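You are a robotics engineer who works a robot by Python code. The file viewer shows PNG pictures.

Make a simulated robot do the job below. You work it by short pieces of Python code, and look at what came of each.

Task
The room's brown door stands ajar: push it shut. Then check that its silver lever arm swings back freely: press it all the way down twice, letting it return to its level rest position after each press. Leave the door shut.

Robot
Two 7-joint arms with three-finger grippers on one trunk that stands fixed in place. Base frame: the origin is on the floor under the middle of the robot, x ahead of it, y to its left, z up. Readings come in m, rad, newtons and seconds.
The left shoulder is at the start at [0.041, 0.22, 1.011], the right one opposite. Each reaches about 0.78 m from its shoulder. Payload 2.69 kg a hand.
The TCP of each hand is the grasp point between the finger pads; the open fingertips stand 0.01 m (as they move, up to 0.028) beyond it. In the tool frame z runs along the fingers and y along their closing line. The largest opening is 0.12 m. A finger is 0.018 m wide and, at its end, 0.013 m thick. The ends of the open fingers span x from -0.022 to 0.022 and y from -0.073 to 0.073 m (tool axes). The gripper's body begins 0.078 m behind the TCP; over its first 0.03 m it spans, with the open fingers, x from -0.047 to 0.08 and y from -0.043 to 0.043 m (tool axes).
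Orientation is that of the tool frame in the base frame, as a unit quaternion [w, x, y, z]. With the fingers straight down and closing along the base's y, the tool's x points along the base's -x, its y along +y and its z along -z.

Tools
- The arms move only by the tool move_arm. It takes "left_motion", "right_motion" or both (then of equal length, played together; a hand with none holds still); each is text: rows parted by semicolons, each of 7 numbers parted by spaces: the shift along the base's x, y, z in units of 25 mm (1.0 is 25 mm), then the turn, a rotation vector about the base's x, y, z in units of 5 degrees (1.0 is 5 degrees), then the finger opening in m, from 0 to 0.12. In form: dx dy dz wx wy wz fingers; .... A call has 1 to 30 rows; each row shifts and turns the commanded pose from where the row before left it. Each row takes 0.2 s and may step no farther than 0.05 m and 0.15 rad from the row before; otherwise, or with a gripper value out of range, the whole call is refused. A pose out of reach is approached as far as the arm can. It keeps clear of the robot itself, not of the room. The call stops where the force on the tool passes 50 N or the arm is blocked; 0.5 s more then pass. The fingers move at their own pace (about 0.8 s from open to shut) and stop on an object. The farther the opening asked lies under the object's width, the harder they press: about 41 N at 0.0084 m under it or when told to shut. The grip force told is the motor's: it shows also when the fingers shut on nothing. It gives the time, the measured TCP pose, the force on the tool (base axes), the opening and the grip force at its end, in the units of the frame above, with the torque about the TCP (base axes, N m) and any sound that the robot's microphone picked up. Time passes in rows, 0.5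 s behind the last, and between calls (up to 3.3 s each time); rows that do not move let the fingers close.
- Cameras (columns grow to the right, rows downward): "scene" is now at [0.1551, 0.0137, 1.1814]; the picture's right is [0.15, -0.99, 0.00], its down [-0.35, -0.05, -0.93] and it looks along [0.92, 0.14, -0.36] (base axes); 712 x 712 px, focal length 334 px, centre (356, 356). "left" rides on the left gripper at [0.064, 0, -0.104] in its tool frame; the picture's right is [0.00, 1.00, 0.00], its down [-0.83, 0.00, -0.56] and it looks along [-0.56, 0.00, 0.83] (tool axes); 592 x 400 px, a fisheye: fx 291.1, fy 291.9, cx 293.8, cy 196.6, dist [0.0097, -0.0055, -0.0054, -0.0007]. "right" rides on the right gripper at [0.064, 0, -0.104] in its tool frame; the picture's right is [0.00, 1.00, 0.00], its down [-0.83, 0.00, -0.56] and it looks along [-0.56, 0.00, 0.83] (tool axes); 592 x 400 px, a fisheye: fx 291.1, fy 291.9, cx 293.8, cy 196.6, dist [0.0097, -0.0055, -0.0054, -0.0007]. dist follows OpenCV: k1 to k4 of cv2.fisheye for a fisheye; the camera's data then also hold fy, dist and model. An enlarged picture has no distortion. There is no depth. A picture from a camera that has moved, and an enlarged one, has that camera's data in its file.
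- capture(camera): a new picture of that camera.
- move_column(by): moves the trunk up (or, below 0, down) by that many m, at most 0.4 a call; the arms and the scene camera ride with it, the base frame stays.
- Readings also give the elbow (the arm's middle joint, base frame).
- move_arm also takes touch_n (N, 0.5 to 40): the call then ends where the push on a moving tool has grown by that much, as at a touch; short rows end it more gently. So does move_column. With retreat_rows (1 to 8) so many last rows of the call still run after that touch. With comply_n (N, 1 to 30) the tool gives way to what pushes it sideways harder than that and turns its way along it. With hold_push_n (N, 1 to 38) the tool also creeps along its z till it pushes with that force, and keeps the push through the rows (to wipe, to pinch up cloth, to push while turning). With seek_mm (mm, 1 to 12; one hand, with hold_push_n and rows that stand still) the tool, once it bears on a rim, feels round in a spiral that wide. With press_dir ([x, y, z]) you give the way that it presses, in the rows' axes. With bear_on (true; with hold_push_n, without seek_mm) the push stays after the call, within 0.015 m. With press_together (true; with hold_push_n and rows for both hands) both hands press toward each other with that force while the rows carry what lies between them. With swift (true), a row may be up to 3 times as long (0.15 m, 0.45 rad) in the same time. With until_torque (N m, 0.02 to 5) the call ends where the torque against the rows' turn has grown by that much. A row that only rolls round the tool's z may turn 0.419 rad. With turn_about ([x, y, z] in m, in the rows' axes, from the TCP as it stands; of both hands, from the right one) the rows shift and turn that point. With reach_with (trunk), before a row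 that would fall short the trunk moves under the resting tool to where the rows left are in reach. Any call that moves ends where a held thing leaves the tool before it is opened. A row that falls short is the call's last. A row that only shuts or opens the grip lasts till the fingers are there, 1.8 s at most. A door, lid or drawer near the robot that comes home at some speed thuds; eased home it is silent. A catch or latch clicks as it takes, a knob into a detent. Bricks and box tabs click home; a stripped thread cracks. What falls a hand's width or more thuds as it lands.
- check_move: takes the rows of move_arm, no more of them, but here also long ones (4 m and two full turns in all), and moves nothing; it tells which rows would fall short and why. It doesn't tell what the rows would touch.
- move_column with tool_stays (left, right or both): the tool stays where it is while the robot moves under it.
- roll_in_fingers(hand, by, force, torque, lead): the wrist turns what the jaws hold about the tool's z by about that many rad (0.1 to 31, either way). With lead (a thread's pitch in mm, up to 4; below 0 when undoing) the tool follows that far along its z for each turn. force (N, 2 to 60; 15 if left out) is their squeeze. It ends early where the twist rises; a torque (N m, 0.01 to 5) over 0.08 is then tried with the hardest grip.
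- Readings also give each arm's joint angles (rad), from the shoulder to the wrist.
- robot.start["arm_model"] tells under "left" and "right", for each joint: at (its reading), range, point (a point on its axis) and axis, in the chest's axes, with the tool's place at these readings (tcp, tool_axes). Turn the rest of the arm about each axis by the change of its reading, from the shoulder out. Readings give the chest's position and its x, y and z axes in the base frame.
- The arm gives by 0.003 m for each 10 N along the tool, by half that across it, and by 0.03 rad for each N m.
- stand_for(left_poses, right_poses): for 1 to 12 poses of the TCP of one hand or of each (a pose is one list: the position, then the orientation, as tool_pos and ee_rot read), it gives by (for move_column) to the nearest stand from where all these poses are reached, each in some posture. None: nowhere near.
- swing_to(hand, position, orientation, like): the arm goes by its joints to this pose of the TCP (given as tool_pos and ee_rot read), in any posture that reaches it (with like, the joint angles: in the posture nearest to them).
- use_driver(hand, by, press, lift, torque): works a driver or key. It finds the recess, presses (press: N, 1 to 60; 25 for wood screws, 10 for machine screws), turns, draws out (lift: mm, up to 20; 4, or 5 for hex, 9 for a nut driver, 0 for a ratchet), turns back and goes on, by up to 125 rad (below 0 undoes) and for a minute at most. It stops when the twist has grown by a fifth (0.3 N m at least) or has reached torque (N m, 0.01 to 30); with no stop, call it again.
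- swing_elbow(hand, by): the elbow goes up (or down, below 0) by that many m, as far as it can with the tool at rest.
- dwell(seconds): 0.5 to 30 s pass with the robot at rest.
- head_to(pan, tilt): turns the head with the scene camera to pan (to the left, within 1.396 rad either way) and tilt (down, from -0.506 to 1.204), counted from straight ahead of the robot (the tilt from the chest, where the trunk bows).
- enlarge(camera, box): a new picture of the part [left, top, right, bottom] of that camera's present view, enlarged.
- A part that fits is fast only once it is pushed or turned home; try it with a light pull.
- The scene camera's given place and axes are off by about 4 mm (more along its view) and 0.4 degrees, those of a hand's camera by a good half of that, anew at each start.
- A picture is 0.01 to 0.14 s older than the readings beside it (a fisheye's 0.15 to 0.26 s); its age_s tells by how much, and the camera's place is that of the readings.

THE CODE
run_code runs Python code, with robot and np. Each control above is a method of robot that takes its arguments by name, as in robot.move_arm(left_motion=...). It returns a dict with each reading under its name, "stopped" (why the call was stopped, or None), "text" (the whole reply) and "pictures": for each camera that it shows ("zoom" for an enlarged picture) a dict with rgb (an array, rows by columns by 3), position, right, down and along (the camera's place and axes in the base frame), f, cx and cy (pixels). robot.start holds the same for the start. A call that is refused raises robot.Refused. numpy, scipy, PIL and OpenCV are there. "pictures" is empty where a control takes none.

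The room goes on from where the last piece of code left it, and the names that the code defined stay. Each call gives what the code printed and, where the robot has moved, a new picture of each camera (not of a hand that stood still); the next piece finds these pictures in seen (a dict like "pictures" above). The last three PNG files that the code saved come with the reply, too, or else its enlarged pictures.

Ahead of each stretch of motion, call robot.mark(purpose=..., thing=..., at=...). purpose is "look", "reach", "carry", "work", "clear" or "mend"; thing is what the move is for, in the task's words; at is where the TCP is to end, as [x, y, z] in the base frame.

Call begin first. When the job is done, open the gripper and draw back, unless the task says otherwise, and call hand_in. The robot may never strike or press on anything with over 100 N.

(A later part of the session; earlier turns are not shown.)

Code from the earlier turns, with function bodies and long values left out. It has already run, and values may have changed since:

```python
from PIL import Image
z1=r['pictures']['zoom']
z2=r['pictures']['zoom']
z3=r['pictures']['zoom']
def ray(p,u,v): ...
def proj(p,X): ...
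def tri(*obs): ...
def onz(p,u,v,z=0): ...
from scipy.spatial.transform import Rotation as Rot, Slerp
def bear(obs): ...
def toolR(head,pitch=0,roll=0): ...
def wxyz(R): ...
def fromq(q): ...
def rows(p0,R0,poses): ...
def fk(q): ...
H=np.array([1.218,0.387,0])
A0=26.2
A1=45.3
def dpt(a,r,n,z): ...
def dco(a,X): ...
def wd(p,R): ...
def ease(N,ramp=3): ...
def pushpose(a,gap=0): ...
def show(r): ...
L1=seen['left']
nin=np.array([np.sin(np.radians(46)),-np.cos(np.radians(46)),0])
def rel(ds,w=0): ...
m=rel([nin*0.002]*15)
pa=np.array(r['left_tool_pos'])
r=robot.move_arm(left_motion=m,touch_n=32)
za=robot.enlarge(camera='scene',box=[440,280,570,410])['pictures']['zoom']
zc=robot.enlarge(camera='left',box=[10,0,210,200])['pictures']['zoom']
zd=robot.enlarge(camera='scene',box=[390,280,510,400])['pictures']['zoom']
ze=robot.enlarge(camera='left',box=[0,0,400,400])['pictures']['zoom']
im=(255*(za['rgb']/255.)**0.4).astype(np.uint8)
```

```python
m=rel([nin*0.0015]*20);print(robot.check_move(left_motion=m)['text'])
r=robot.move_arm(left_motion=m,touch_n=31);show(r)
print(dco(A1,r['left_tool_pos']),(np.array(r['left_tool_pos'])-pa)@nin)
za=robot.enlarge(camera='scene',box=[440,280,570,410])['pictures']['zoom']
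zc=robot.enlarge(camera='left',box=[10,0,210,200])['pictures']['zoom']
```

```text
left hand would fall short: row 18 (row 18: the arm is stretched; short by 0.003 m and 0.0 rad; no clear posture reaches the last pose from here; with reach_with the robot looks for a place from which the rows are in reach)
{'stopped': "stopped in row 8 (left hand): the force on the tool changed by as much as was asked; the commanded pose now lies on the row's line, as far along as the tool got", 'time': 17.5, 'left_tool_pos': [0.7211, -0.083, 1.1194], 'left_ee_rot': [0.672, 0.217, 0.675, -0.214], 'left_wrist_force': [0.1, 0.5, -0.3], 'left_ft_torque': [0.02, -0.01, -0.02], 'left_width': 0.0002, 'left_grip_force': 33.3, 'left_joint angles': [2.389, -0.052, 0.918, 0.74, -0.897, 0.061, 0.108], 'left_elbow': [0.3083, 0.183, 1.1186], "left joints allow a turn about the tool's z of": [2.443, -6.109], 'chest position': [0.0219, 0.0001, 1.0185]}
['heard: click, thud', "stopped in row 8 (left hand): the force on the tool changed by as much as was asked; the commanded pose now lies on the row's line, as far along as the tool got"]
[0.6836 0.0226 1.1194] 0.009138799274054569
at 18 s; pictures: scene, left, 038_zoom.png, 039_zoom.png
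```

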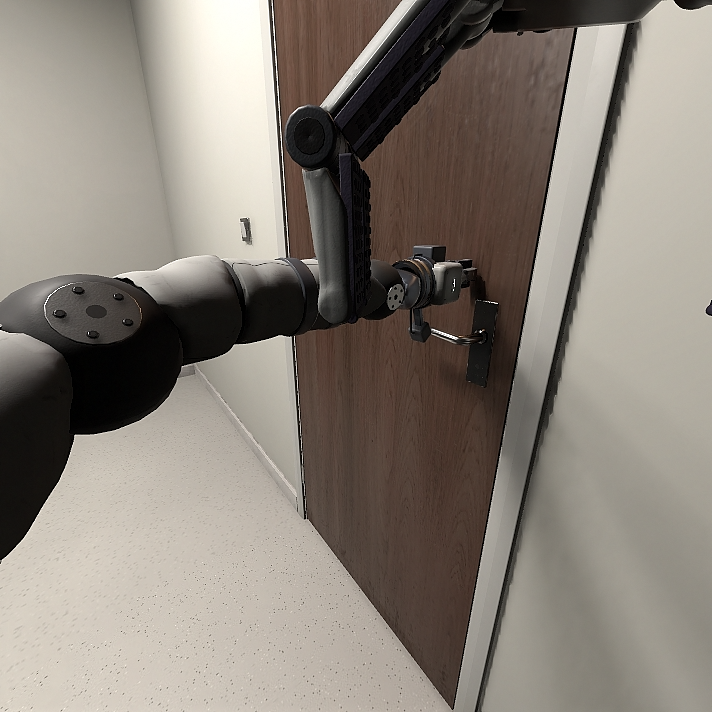

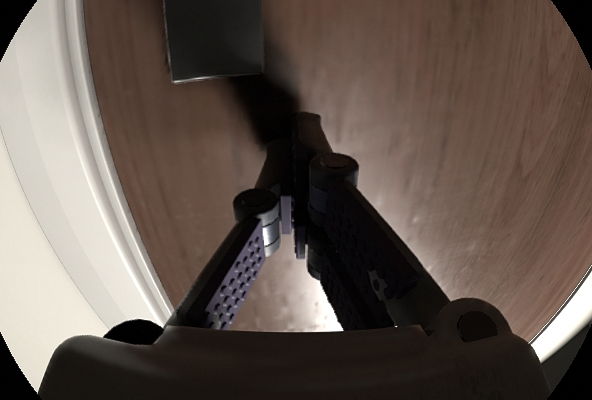

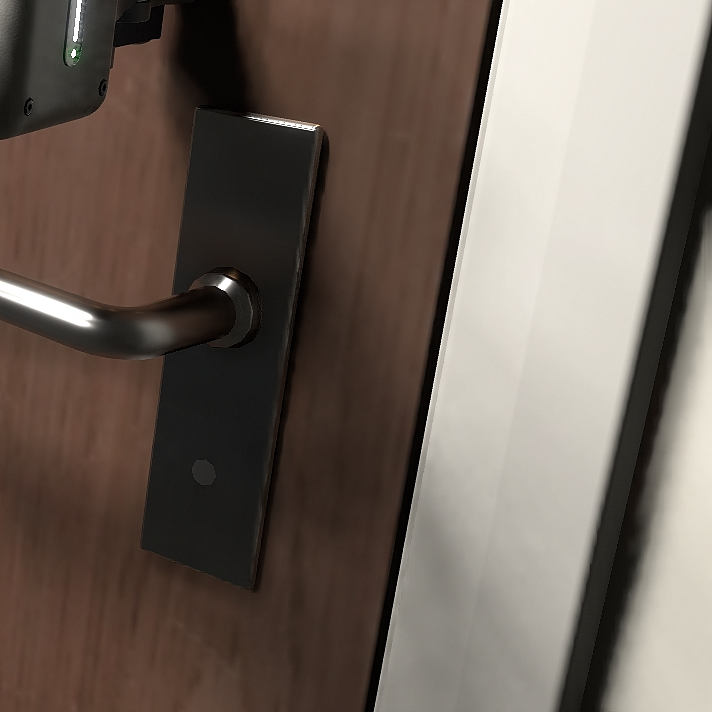

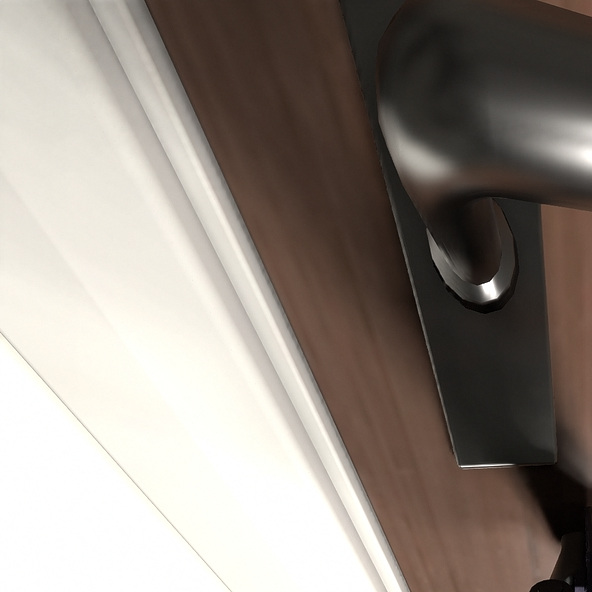

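```python
shutA=za
zd=robot.enlarge(camera='scene',box=[390,280,510,400])['pictures']['zoom'];shutD=zd
ze=robot.enlarge(camera='left',box=[0,0,592,120])['pictures']['zoom'];print({a:b for a,b in ze.items() if a!='rgb'})
A2=46.3
for nme,o in dict(p1=((za,319,126),(zc,460,468)),p2=((za,196,107),(zc,555,463))).items():
    X,e=tri(*o);print(nme,X,e,dco(A2,X))
print('tcp',dco(A2,r['left_tool_pos']),'cam',dco(A2,ze['position']))
```

```text
{'position': array([ 0.6366, -0.0235,  1.057 ]), 'right': array([0.5796, 0.8149, 0.008 ]), 'down': array([-0.4524,  0.3136,  0.8348]), 'along': array([ 0.6778, -0.4876,  0.5504]), 'f': 138.0, 'cx': 295.8, 'cy': 295.8, 'age_s': 0.184}
p1 [ 0.7006 -0.1308  1.075 ] [0.0018 0.0018] [0.7318 0.0163 1.075 ]
p2 [ 0.7229 -0.1009  1.0744] [0.001 0.001] [0.6948 0.0209 1.0744]
tcp [0.6831 0.0345 1.1194] cam [0.6985 0.1367 1.057 ]
at 18 s; pictures: 041_zoom.png, 042_zoom.png
```

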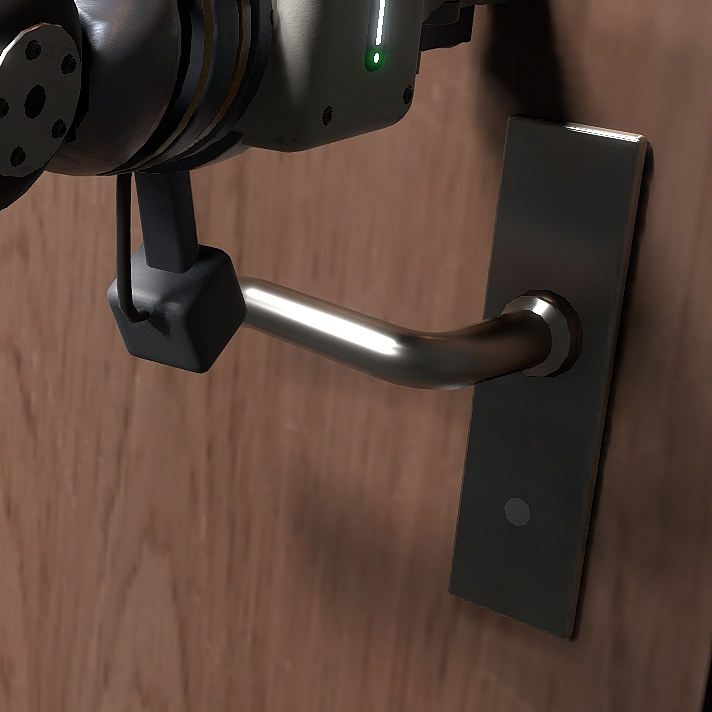

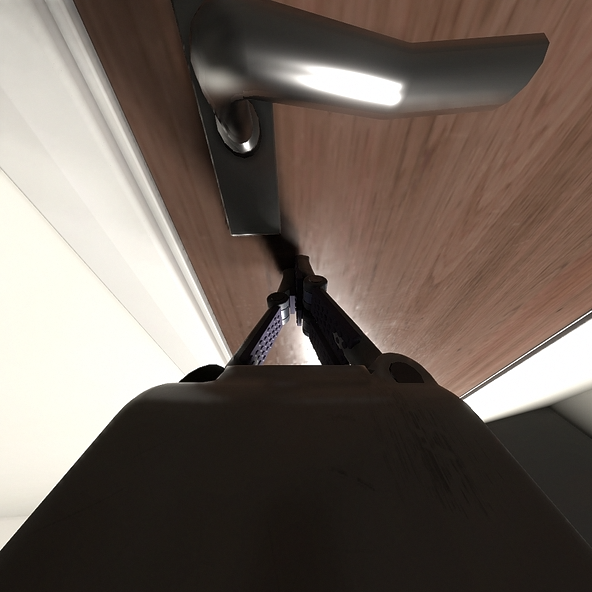

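```python
A2=45.55
def moved(p,a_from,a_to=None):
    R=Rot.from_rotvec([0,0,np.radians((A2 if a_to is None else a_to)-a_from)]);q=dict(p)
    q['position']=H+R.apply(np.array(p['position'])-H)
    for k in('right','down','along'):q[k]=R.apply(p[k])
    return q
Z1,Z2,Z3=[moved(z,A0) for z in (z1,z2,z3)]
for nme,o in dict(plate=((Z2,222,412),(zc,460,468),(za,319,126),(moved(L1,A0),185,67)),
   rose=((Z2,316,301),(Z3,335,328),(ze,238,125),(zd,535,336)),
   key=((Z2,340,215),(Z3,293,227),(zd,517,512)),key2=((Z1,326,440),(zd,517,512)),
   kink=((Z2,480,362),(ze,405,80)),kink3=((Z2,480,362),(ze,405,80),(Z1,137,233),(Z3,475,380)),
   tip=((Z2,522,403),(ze,528,66)),tip3=((Z2,522,403),(ze,528,66),(Z1,133,207)),
   bend=((Z2,405,280),(ze,228,50),(Z3,440,308),(zd,432,361))).items():
    X,e=tri(*o);print(nme,X,e,dco(A2,X))
zf=robot.enlarge(camera='left',box=[210,80,390,260])['pictures']['zoom']
zg=robot.enlarge(camera='scene',box=[420,235,500,315])['pictures']['zoom']
```

```text
plate [ 0.702  -0.1307  1.0772] [0.0025 0.0007 0.0043 0.0024] [0.7309 0.0058 1.0772]
rose [ 0.7098 -0.1123  1.0189] [0.002  0.001  0.0025 0.0045] [0.7123 0.0132 1.0189]
key [ 0.718  -0.1149  0.9599] [0.0025 0.0008 0.003 ] [0.7084 0.0054 0.9599]
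key2 [ 0.7023 -0.1135  0.9638] [0. 0.] [0.7184 0.0176 0.9638]
kink [ 0.7096 -0.0347  1.0306] [0.0035 0.0035] [0.6571 0.0677 1.0306]
kink3 [ 0.7175 -0.0347  1.0237] [0.0057 0.0034 0.0059 0.004 ] [0.6516 0.062  1.0237]
tip [ 0.7655 -0.0008  1.0142] [0.0036 0.0036] [0.5938 0.0515 1.0142]
tip3 [ 0.7538 -0.0025  1.0176] [0.0051 0.0035 0.0039] [0.6031 0.0586 1.0176]
bend [ 0.6824 -0.0786  1.0189] [0.003  0.0019 0.0015 0.0052] [0.7074 0.0563 1.0189]
at 18 s; pictures: 043_zoom.png, 044_zoom.png
```

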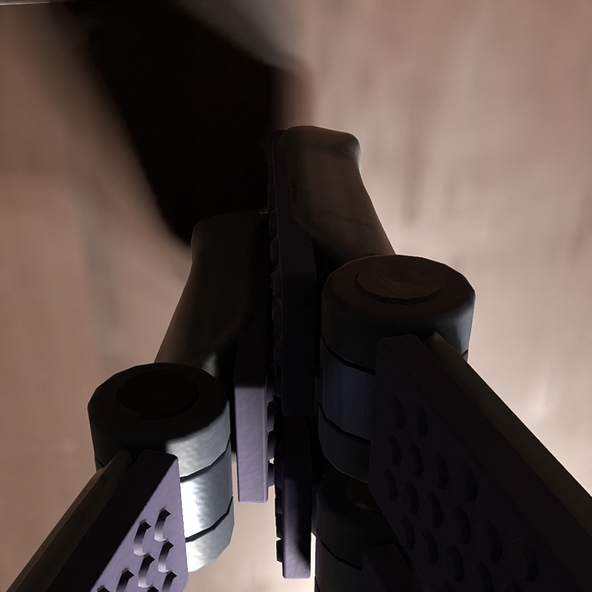

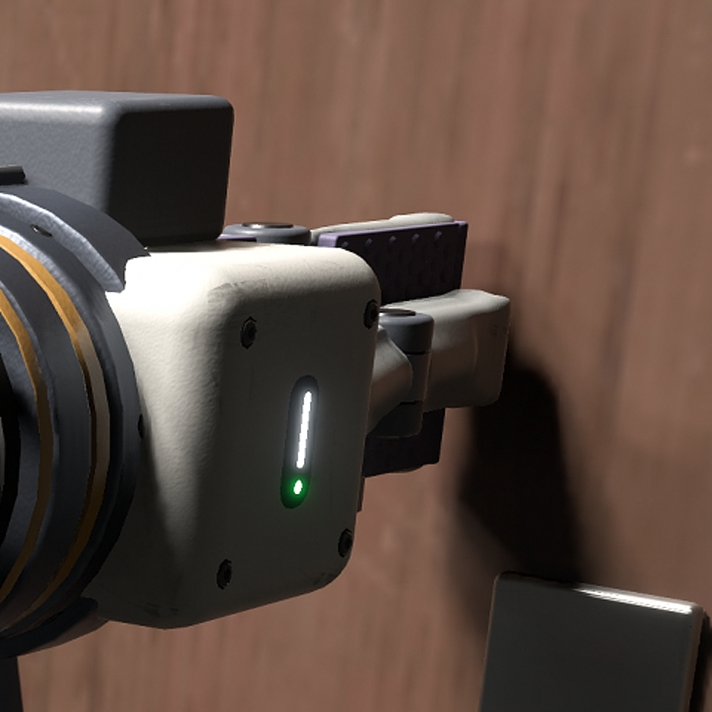

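```python
for nme,o in dict(bend=(Z2,405,280),mid=(Z2,445,320),kink=(Z2,478,366),tip=(Z2,522,403),kinkR=(Z3,475,385),kinkE=(ze,405,80),tipE=(ze,528,66),midE=(ze,320,63),kinkS=(Z1,137,233),tipS=(Z1,133,207)).items():
    print(nme,dco(A2,onz(*o,1.019)),dco(A2,onz(*o,1.012)))
# fingertip of the lower finger in the tool frame (its lower side lies at tool x = 0.022)
Rt=fromq(r['left_ee_rot']);pt=np.array(r['left_tool_pos'])
for nme,uv in dict(tip=(320,127),tipin=(275,131),tipout=(358,140),knuckle=(398,278)).items():
    o,d=ray(zf,*uv);o=Rt.inv().apply(o-pt);d=Rt.inv().apply(d);print(nme,o+d*(0.022-o[0])/d[0])
X,e=tri((zf,200,219),(zg,500,400));print('single tip',Rt.inv().apply(X-pt),e)
print(dco(A2,pt),Rt.apply([0,0,1]))
```

```text
bend [0.704  0.0568 1.019 ] [0.6972 0.0507 1.012 ]
mid [0.672  0.0575 1.019 ] [0.6641 0.0515 1.012 ]
kink [0.6341 0.0528 1.019 ] [0.625  0.0466 1.012 ]
tip [0.5963 0.0566 1.019 ] [0.586  0.0506 1.012 ]
kinkR [0.6424 0.0573 1.019 ] [0.63   0.0572 1.012 ]
kinkE [0.6467 0.0489 1.019 ] [0.6369 0.0344 1.012 ]
tipE [0.6108 0.0602 1.019 ] [0.5944 0.0478 1.012 ]
midE [0.6799 0.0516 1.019 ] [0.6762 0.0376 1.012 ]
kinkS [0.6481 0.0662 1.019 ] [0.6278 0.0633 1.012 ]
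tipS [0.618  0.0627 1.019 ] [0.5964 0.0597 1.012 ]
tip [0.022  0.0061 0.0296]
tipin [ 0.022  -0.0007  0.0278]
tipout [0.022  0.0114 0.0234]
knuckle [ 0.022   0.0119 -0.0213]
single tip [ 0.0146 -0.011   0.0116] [0.0003 0.0003]
[0.6835 0.0256 1.1194] [ 0.8142 -0.5805 -0.0053]
at 18 s; pictures: none, as the robot has not moved
```

```python
RPIV,ZPIV,LC,RHO=0.711,1.019,0.085,0.0095
def lever(th,n=0.058,lift=0):
    t=np.radians(th);return dpt(A2,RPIV-(LC*np.cos(t)+RHO*np.sin(t)),n,ZPIV-LC*np.sin(t)+RHO*np.cos(t)+0.022+lift)
RL=toolR(-36)
hov=lever(0,lift=0.009)
sl=Slerp([0,1],Rot.concatenate([Rt,RL]))
mid=(pt+hov)/2-nin*0.012+[0,0,0.012]
ps=[((1-t)**2*pt+2*t*(1-t)*mid+t*t*hov,sl(t),0) for t in ease(7,2)]
print(robot.check_move(left_motion=rows(pt,Rt,ps+[(lever(t,.055),RL,0) for t in range(0,60,5)]))['text'])
robot.mark(purpose='reach',thing='silver lever arm',at=list(map(float,hov)))
r=robot.move_arm(left_motion=rows(pt,Rt,ps));show(r);print(hov,dco(A2,r['left_tool_pos']))
zd=robot.enlarge(camera='scene',box=[390,280,510,400])['pictures']['zoom']
ze=robot.enlarge(camera='left',box=[100,0,450,300])['pictures']['zoom']
```

```text
every row is in reach
{'stopped': None, 'time': 19.5, 'left_tool_pos': [0.7391, -0.0217, 1.0618], 'left_ee_rot': [0.672, 0.217, 0.676, -0.213], 'left_wrist_force': [-0.1, -0.5, 0.1], 'left_ft_torque': [0.02, 0.0, 0.02], 'left_width': 0.0002, 'left_grip_force': 32.8, 'left_joint angles': [2.246, 0.143, 1.059, 0.852, -1.21, 0.129, 0.168], 'left_elbow': [0.3206, 0.2376, 1.0842], "left joints allow a turn about the tool's z of": [4.014, -6.283], 'chest position': [0.0221, -0.0, 1.0185]}
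[]
[ 0.7382 -0.0193  1.0595] [0.6271 0.0557 1.0618]
at 20 s; pictures: scene, left, 047_zoom.png, 048_zoom.png
```

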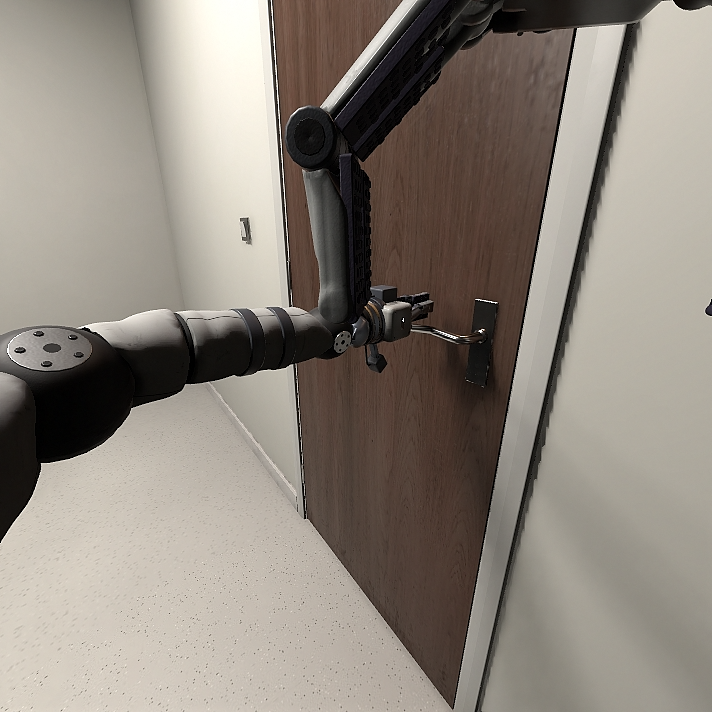

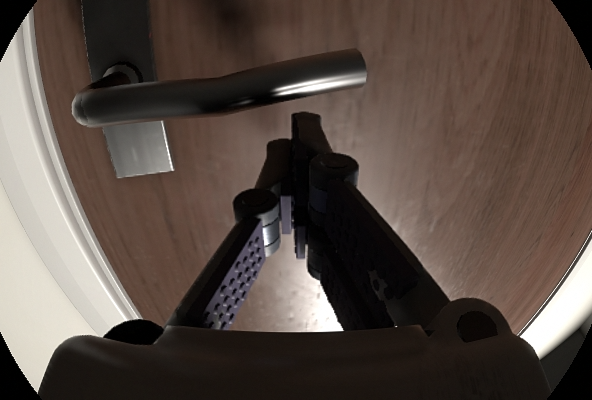

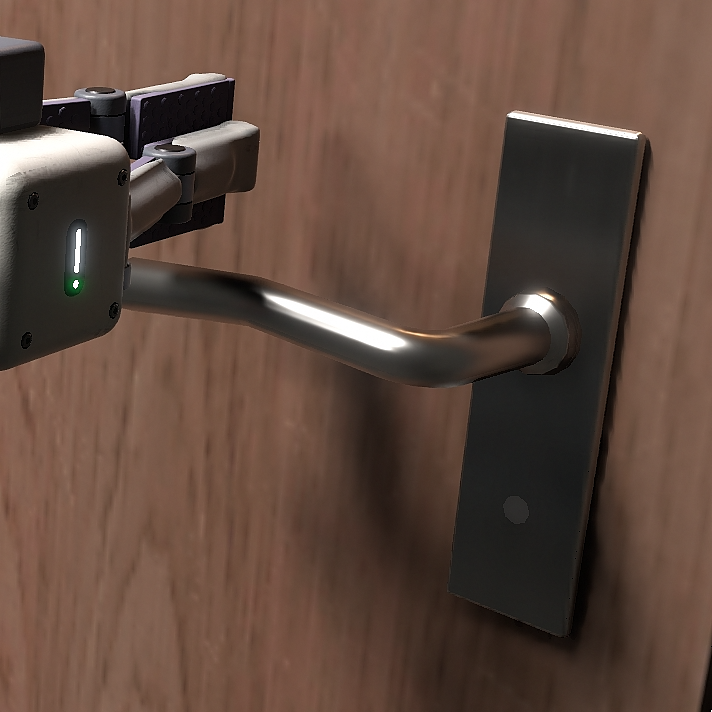

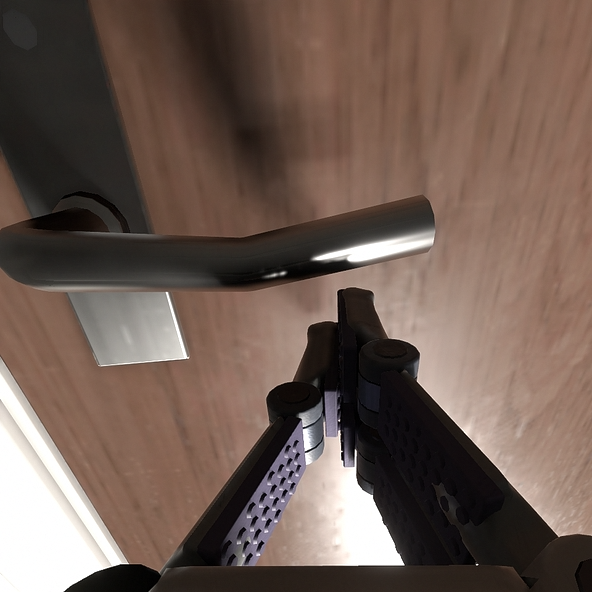

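```python
restD,restE=zd,ze
for nme,o in dict(tip=((ze,430,223),(Z2,522,405)),kink=((ze,247,263),(zd,258,300)),rose=((ze,88,225),(zd,532,334),(Z2,316,301))).items():
    X,e=tri(*o);print(nme,e,dco(A2,X))
TIP0=dco(A2,tri((ze,430,223),(Z2,522,405))[0])
assert 0.045<TIP0[1]<0.068
path=[lever(0,lift=0.004),lever(0)]+[lever(t,0.058-0.002*min(1,t/20)) for t in np.linspace(0,58,29)[1:]]
robot.mark(purpose='work',thing='silver lever arm',at=list(map(float,lever(45,.056))))
r=robot.move_arm(left_motion=rel(np.diff([hov]+path,axis=0)),touch_n=18);show(r);print(dco(A2,r['left_tool_pos']))
zd=robot.enlarge(camera='scene',box=[390,280,510,400])['pictures']['zoom']
ze=robot.enlarge(camera='left',box=[100,0,450,300])['pictures']['zoom']
```

```text
tip [0.0036 0.0036] [0.5973 0.0546 1.0168]
kink [0.0016 0.0016] [0.6527 0.0602 1.0202]
rose [0.0013 0.003  0.0018] [0.7096 0.0107 1.0162]
{'stopped': "stopped in row 27 (left hand): the force on the tool changed by as much as was asked; the commanded pose now lies on the row's line, as far along as the tool got", 'time': 25.5, 'left_tool_pos': [0.7294, -0.032, 0.9912], 'left_ee_rot': [0.676, 0.217, 0.672, -0.211], 'left_wrist_force': [2.1, 2.3, 2.3], 'left_ft_torque': [0.04, -0.04, 0.03], 'left_width': 0.0002, 'left_grip_force': 34.6, 'left_joint angles': [2.189, 0.12, 0.92, 0.949, -0.883, 0.333, -0.106], 'left_elbow': [0.3309, 0.2339, 1.0605], "left joints allow a turn about the tool's z of": [2.967, -6.283], 'chest position': [0.0223, 0.0003, 1.018]}
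["stopped in row 27 (left hand): the force on the tool changed by as much as was asked; the commanded pose now lies on the row's line, as far along as the tool got"]
[0.6413 0.0554 0.9912]
at 25 s; pictures: scene, left, 051_zoom.png, 052_zoom.png
```

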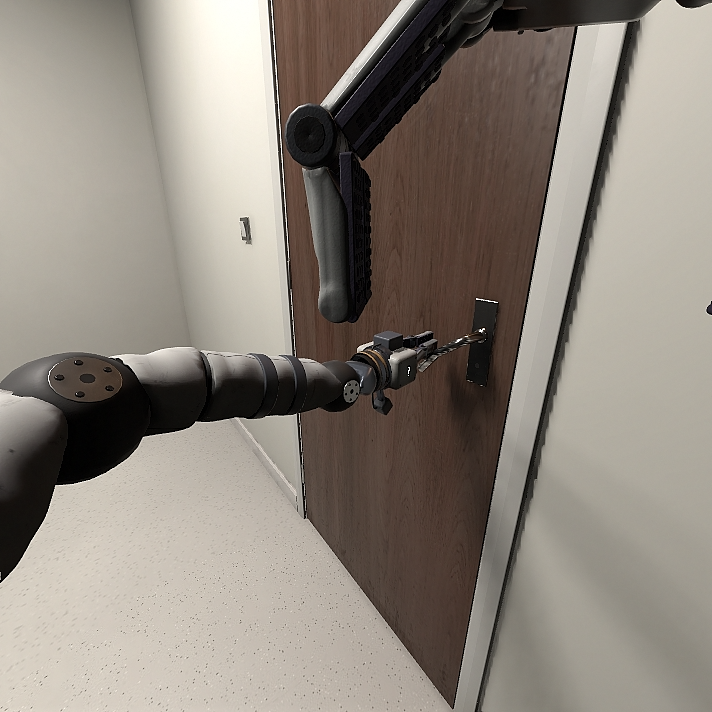

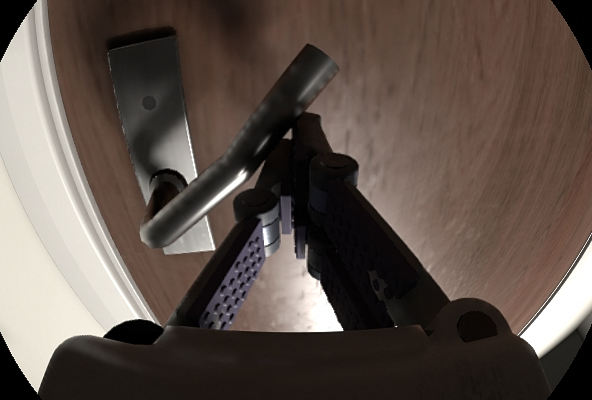

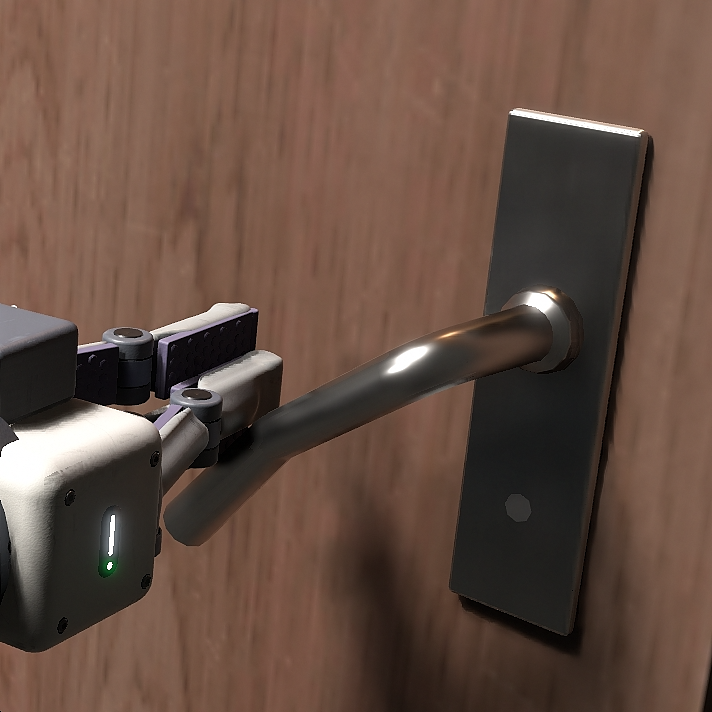

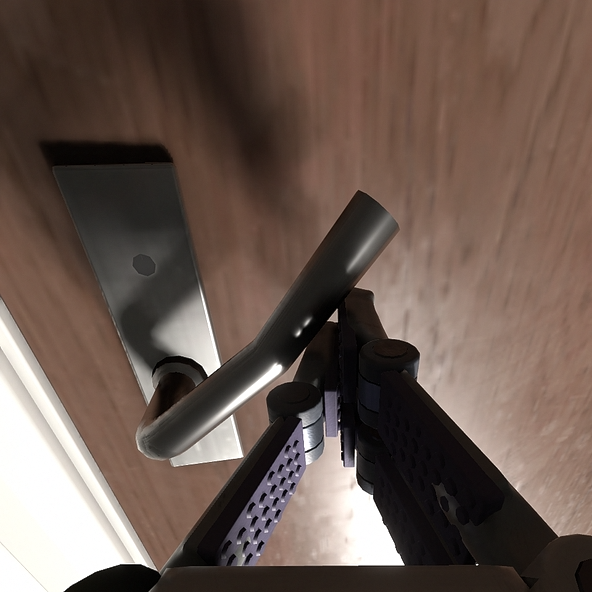

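```python
def onn(p,u,v,n):
    o,d=ray(p,u,v);a=dco(A2,o);b=dco(A2,o+d)-a;return a+b*(n-a[1])/b[1]
def ang(p,tip,bend):
    a=onn(p,*tip,0.056);b=onn(p,*bend,0.056);return np.degrees(np.arctan2(b[2]-a[2],b[0]-a[0])),a,b
print('rest',ang(restE,(430,223),(25,258)));print('down',ang(ze,(380,208),(158,440)))
down1=np.array(r['left_tool_pos'])
up=[lever(t,0.056) for t in (42,39,34,28,22,16,10,4)]+[lever(0,0.056,l) for l in (0.002,0.008,0.012)]
robot.mark(purpose='clear',thing='silver lever arm',at=list(map(float,up[-1])))
r=robot.move_arm(left_motion=rel(np.diff(up,axis=0)));show(r);print(dco(A2,r['left_tool_pos']))
zd=robot.enlarge(camera='scene',box=[390,280,510,400])['pictures']['zoom']
ze=robot.enlarge(camera='left',box=[100,0,450,300])['pictures']['zoom']
```

```text
rest (np.float64(2.6804628992502213), array([0.6007, 0.056 , 1.0141]), array([0.7059, 0.056 , 1.019 ]))
down (np.float64(42.57561181600509), array([0.63  , 0.056 , 0.9407]), array([0.7068, 0.056 , 1.0113]))
{'stopped': None, 'time': 27.8, 'left_tool_pos': [0.7389, -0.0202, 1.0626], 'left_ee_rot': [0.673, 0.217, 0.674, -0.216], 'left_wrist_force': [-1.1, 0.4, 0.0], 'left_ft_torque': [-0.01, -0.01, 0.01], 'left_width': 0.0002, 'left_grip_force': 33.8, 'left_joint angles': [2.218, 0.15, 1.131, 0.831, -1.365, 0.098, 0.257], 'left_elbow': [0.3264, 0.2394, 1.078], "left joints allow a turn about the tool's z of": [4.014, -6.283], 'chest position': [0.0223, -0.0, 1.0182]}
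['heard: thud']
[0.6262 0.0569 1.0626]
at 28 s; pictures: scene, left, 055_zoom.png, 056_zoom.png
```

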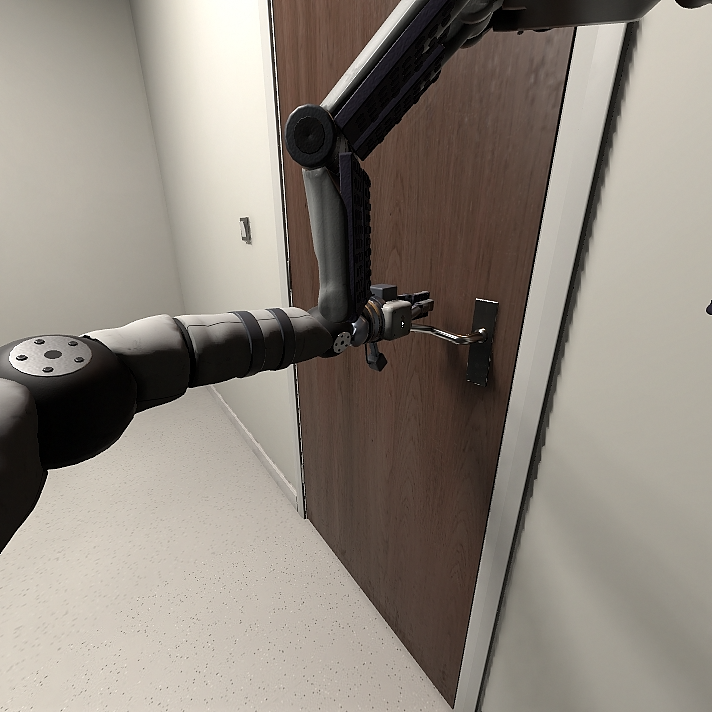

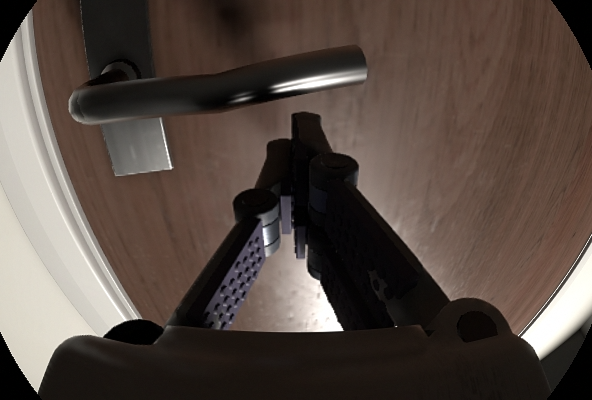

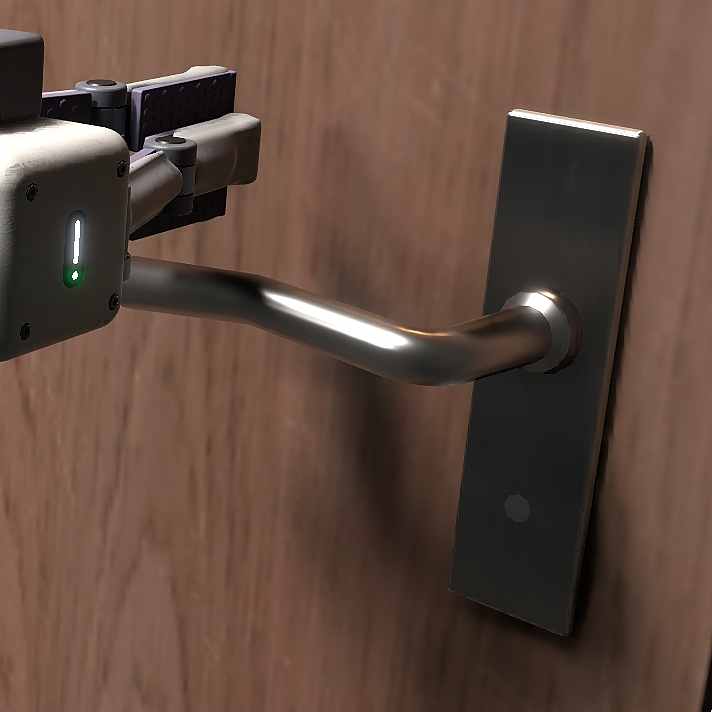

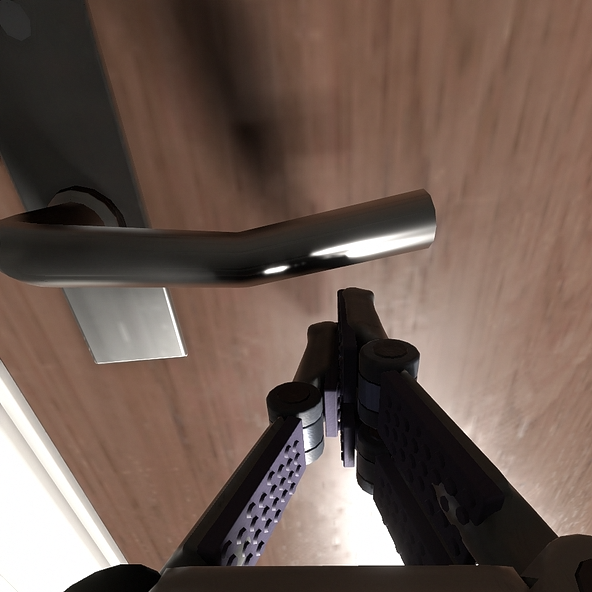

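```python
path=[lever(0,.056,0.007),lever(0,.056,0.002)]+[lever(t,0.055) for t in list(np.linspace(0,36,13)[1:])+list(np.linspace(36,58,12)[1:])]
robot.mark(purpose='work',thing='silver lever arm',at=list(map(float,down1)))
r=robot.move_arm(left_motion=rel(np.diff([up[-1]]+path,axis=0)),touch_n=18);show(r);print(dco(A2,r['left_tool_pos']))
zd=robot.enlarge(camera='scene',box=[390,280,510,400])['pictures']['zoom']
ze=robot.enlarge(camera='left',box=[100,0,450,300])['pictures']['zoom']
```

```text
{'stopped': "stopped in row 22 (left hand): the force on the tool changed by as much as was asked; the commanded pose now lies on the row's line, as far along as the tool got", 'time': 32.8, 'left_tool_pos': [0.7315, -0.0318, 0.9919], 'left_ee_rot': [0.677, 0.215, 0.671, -0.212], 'left_wrist_force': [3.0, 2.5, 2.6], 'left_ft_torque': [-0.02, -0.07, -0.01], 'left_width': 0.0002, 'left_grip_force': 35.4, 'left_joint angles': [2.183, 0.115, 0.916, 0.935, -0.894, 0.337, -0.091], 'left_elbow': [0.3292, 0.2307, 1.0626], "left joints allow a turn about the tool's z of": [2.967, -6.283], 'chest position': [0.0222, 0.0004, 1.018]}
["stopped in row 22 (left hand): the force on the tool changed by as much as was asked; the commanded pose now lies on the row's line, as far along as the tool got"]
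[0.6397 0.054  0.9919]
at 33 s; pictures: scene, left, 059_zoom.png, 060_zoom.png
```

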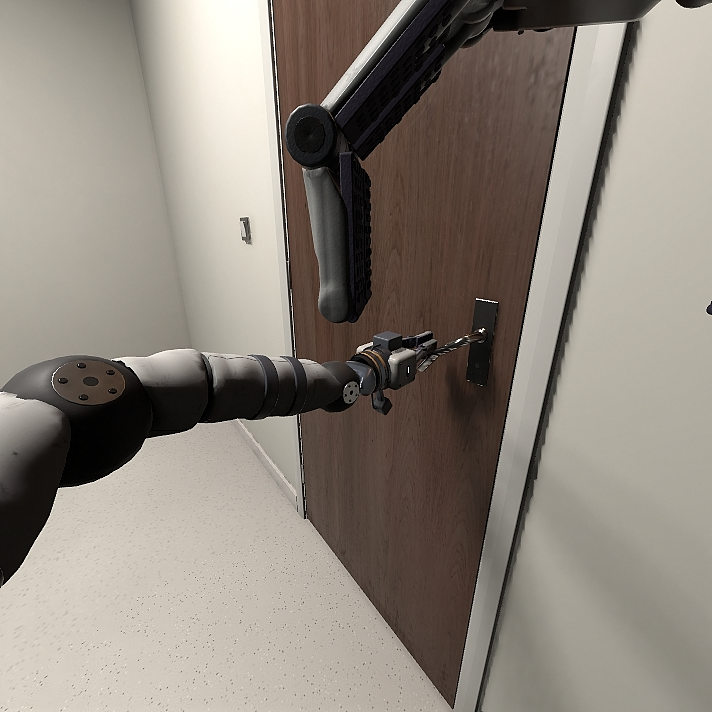

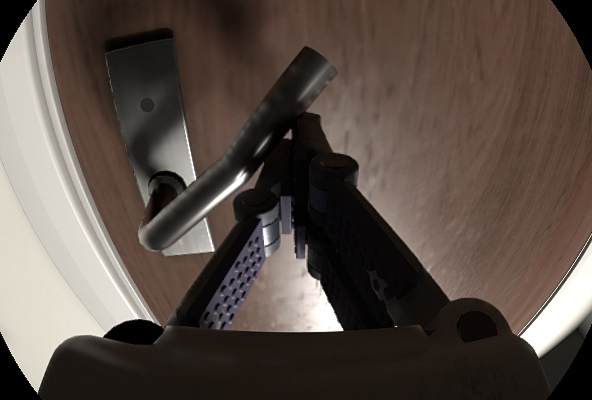

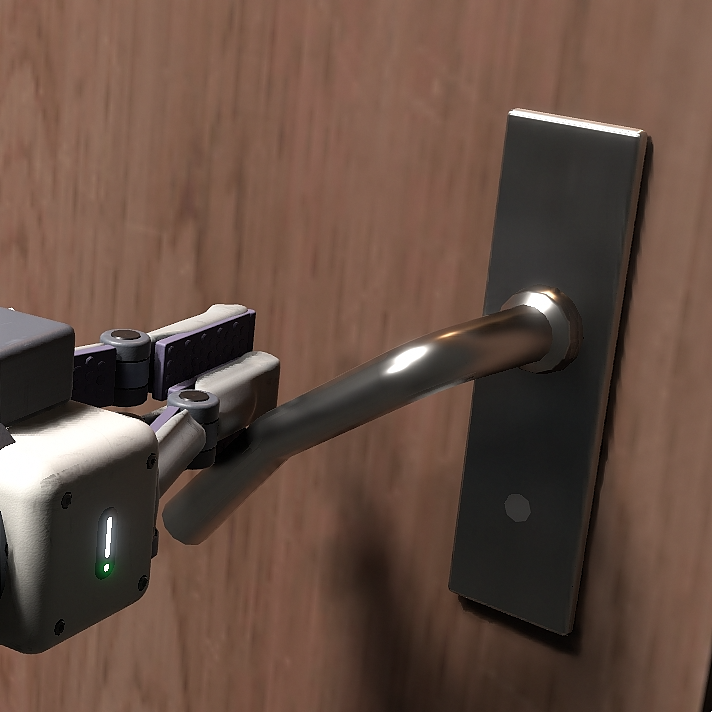

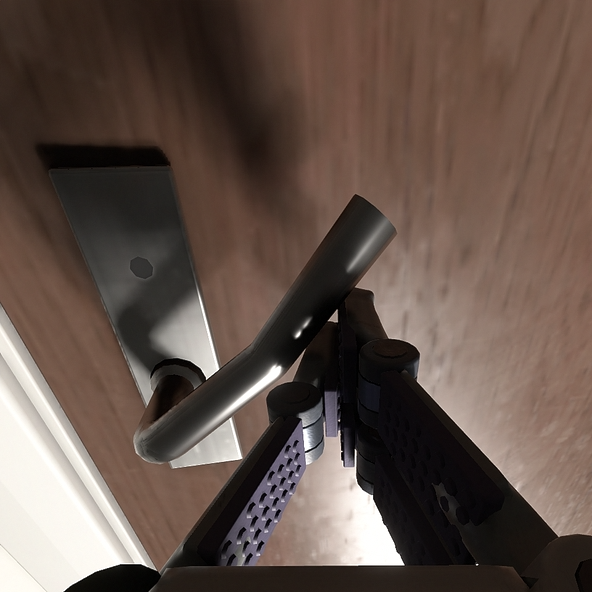

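```python
up=[lever(t,0.055) for t in (41.5,39,34,28,22,17,13,10,7,4.5,2,0,-2)]+[lever(0,0.055,l) for l in (0.008,0.016)]
end=np.array([0.60,0.11,1.09]);a=up[-1];mid=a+[-0.02,0.018,0.022]
ts=ease(11,3)
back=[(1-t)**2*a+2*t*(1-t)*mid+t*t*end for t in ts]
ps=[(p,RL,0) for p in up[1:]]+[(p,RL,float(np.clip((t-0.3)/0.5,0,1)*0.12)) for p,t in zip(back,ts)]
m=rows(up[0],RL,ps);print(robot.check_move(left_motion=m)['text'])
robot.mark(purpose='clear',thing='silver lever arm',at=list(map(float,end)))
r=robot.move_arm(left_motion=m);show(r);print(dco(A2,r['left_tool_pos']))
zd=robot.enlarge(camera='scene',box=[390,280,510,400])['pictures']['zoom']
za=robot.enlarge(camera='scene',box=[440,280,570,410])['pictures']['zoom']
```

```text
every row is in reach
{'stopped': None, 'time': 38.1, 'left_tool_pos': [0.6021, 0.1073, 1.0891], 'left_ee_rot': [0.672, 0.219, 0.674, -0.215], 'left_wrist_force': [-0.8, -0.7, -0.6], 'left_ft_torque': [-0.01, -0.03, 0.02], 'left_width': 0.1196, 'left_grip_force': 0.1, 'left_joint angles': [2.843, 0.62, 0.574, 1.817, -0.782, 0.44, -0.131], 'left_elbow': [0.215, 0.3797, 1.1893], "left joints allow a turn about the tool's z of": [3.142, -5.76], 'chest position': [0.0222, -0.0, 1.0182]}
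['heard: thud']
[0.631  0.2438 1.0891]
at 38 s; pictures: scene, left, 064_zoom.png, 065_zoom.png
```

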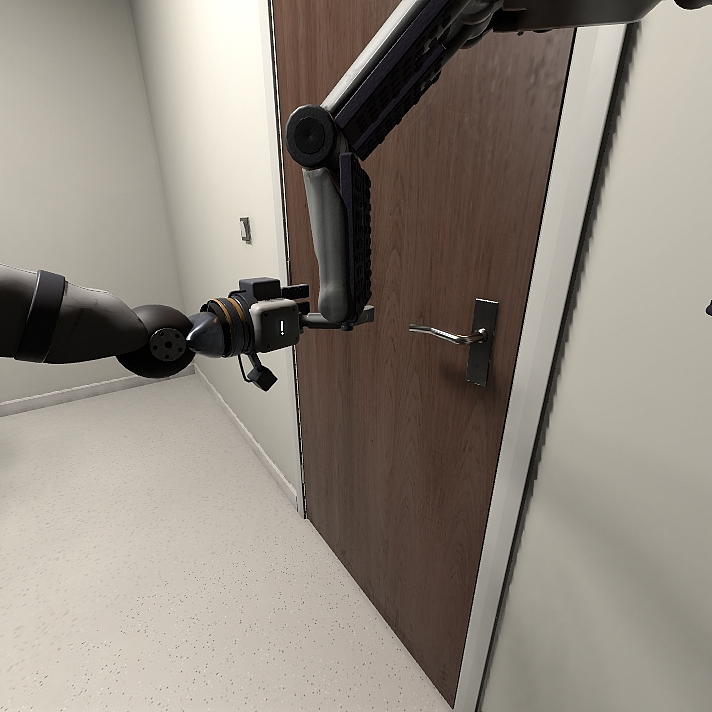

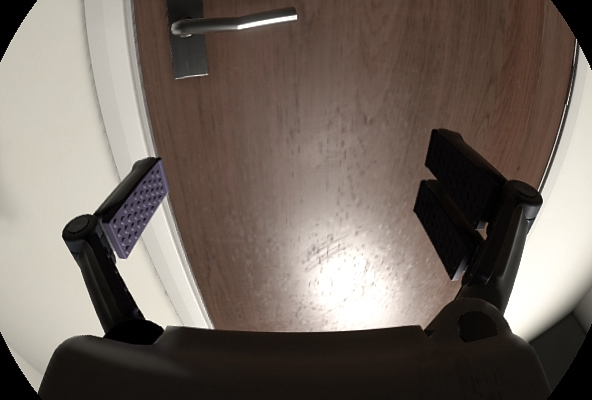

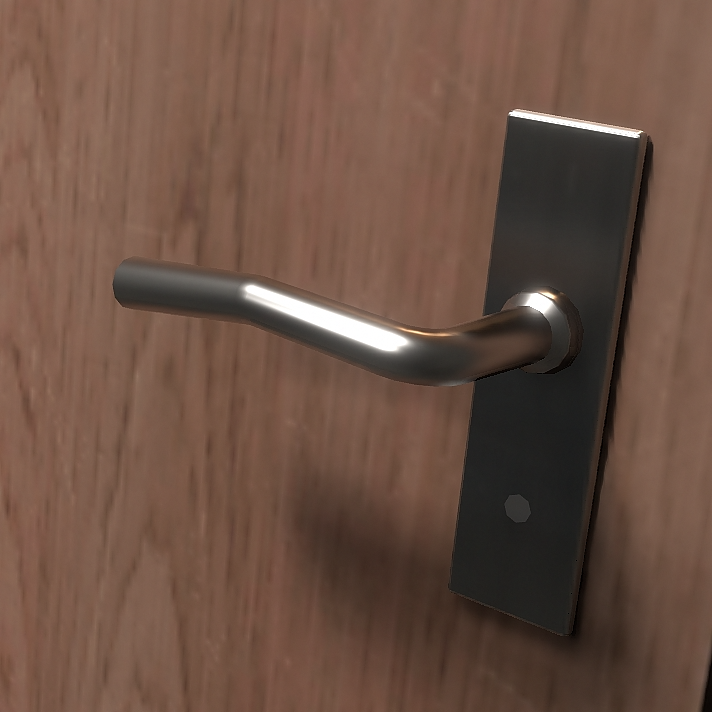

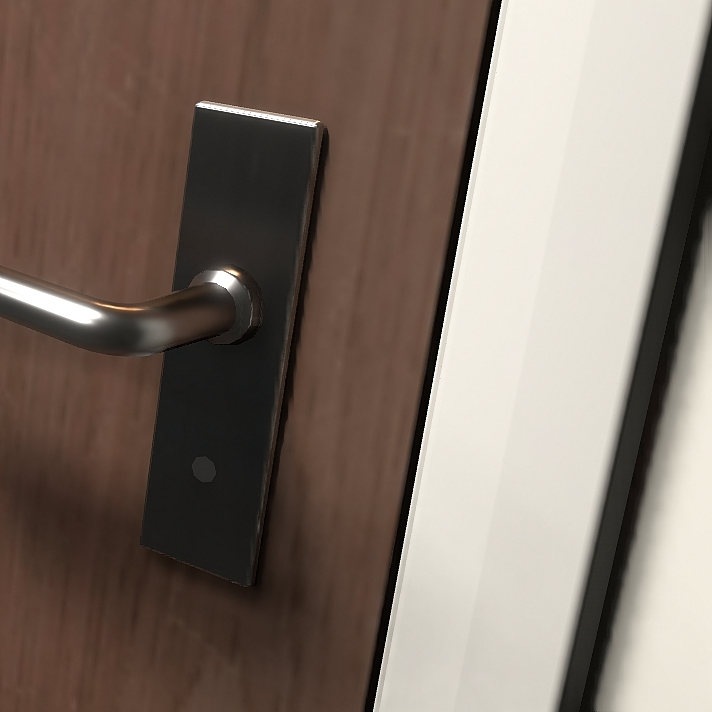

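Request:
hand_in()

```text
Handed in.
```

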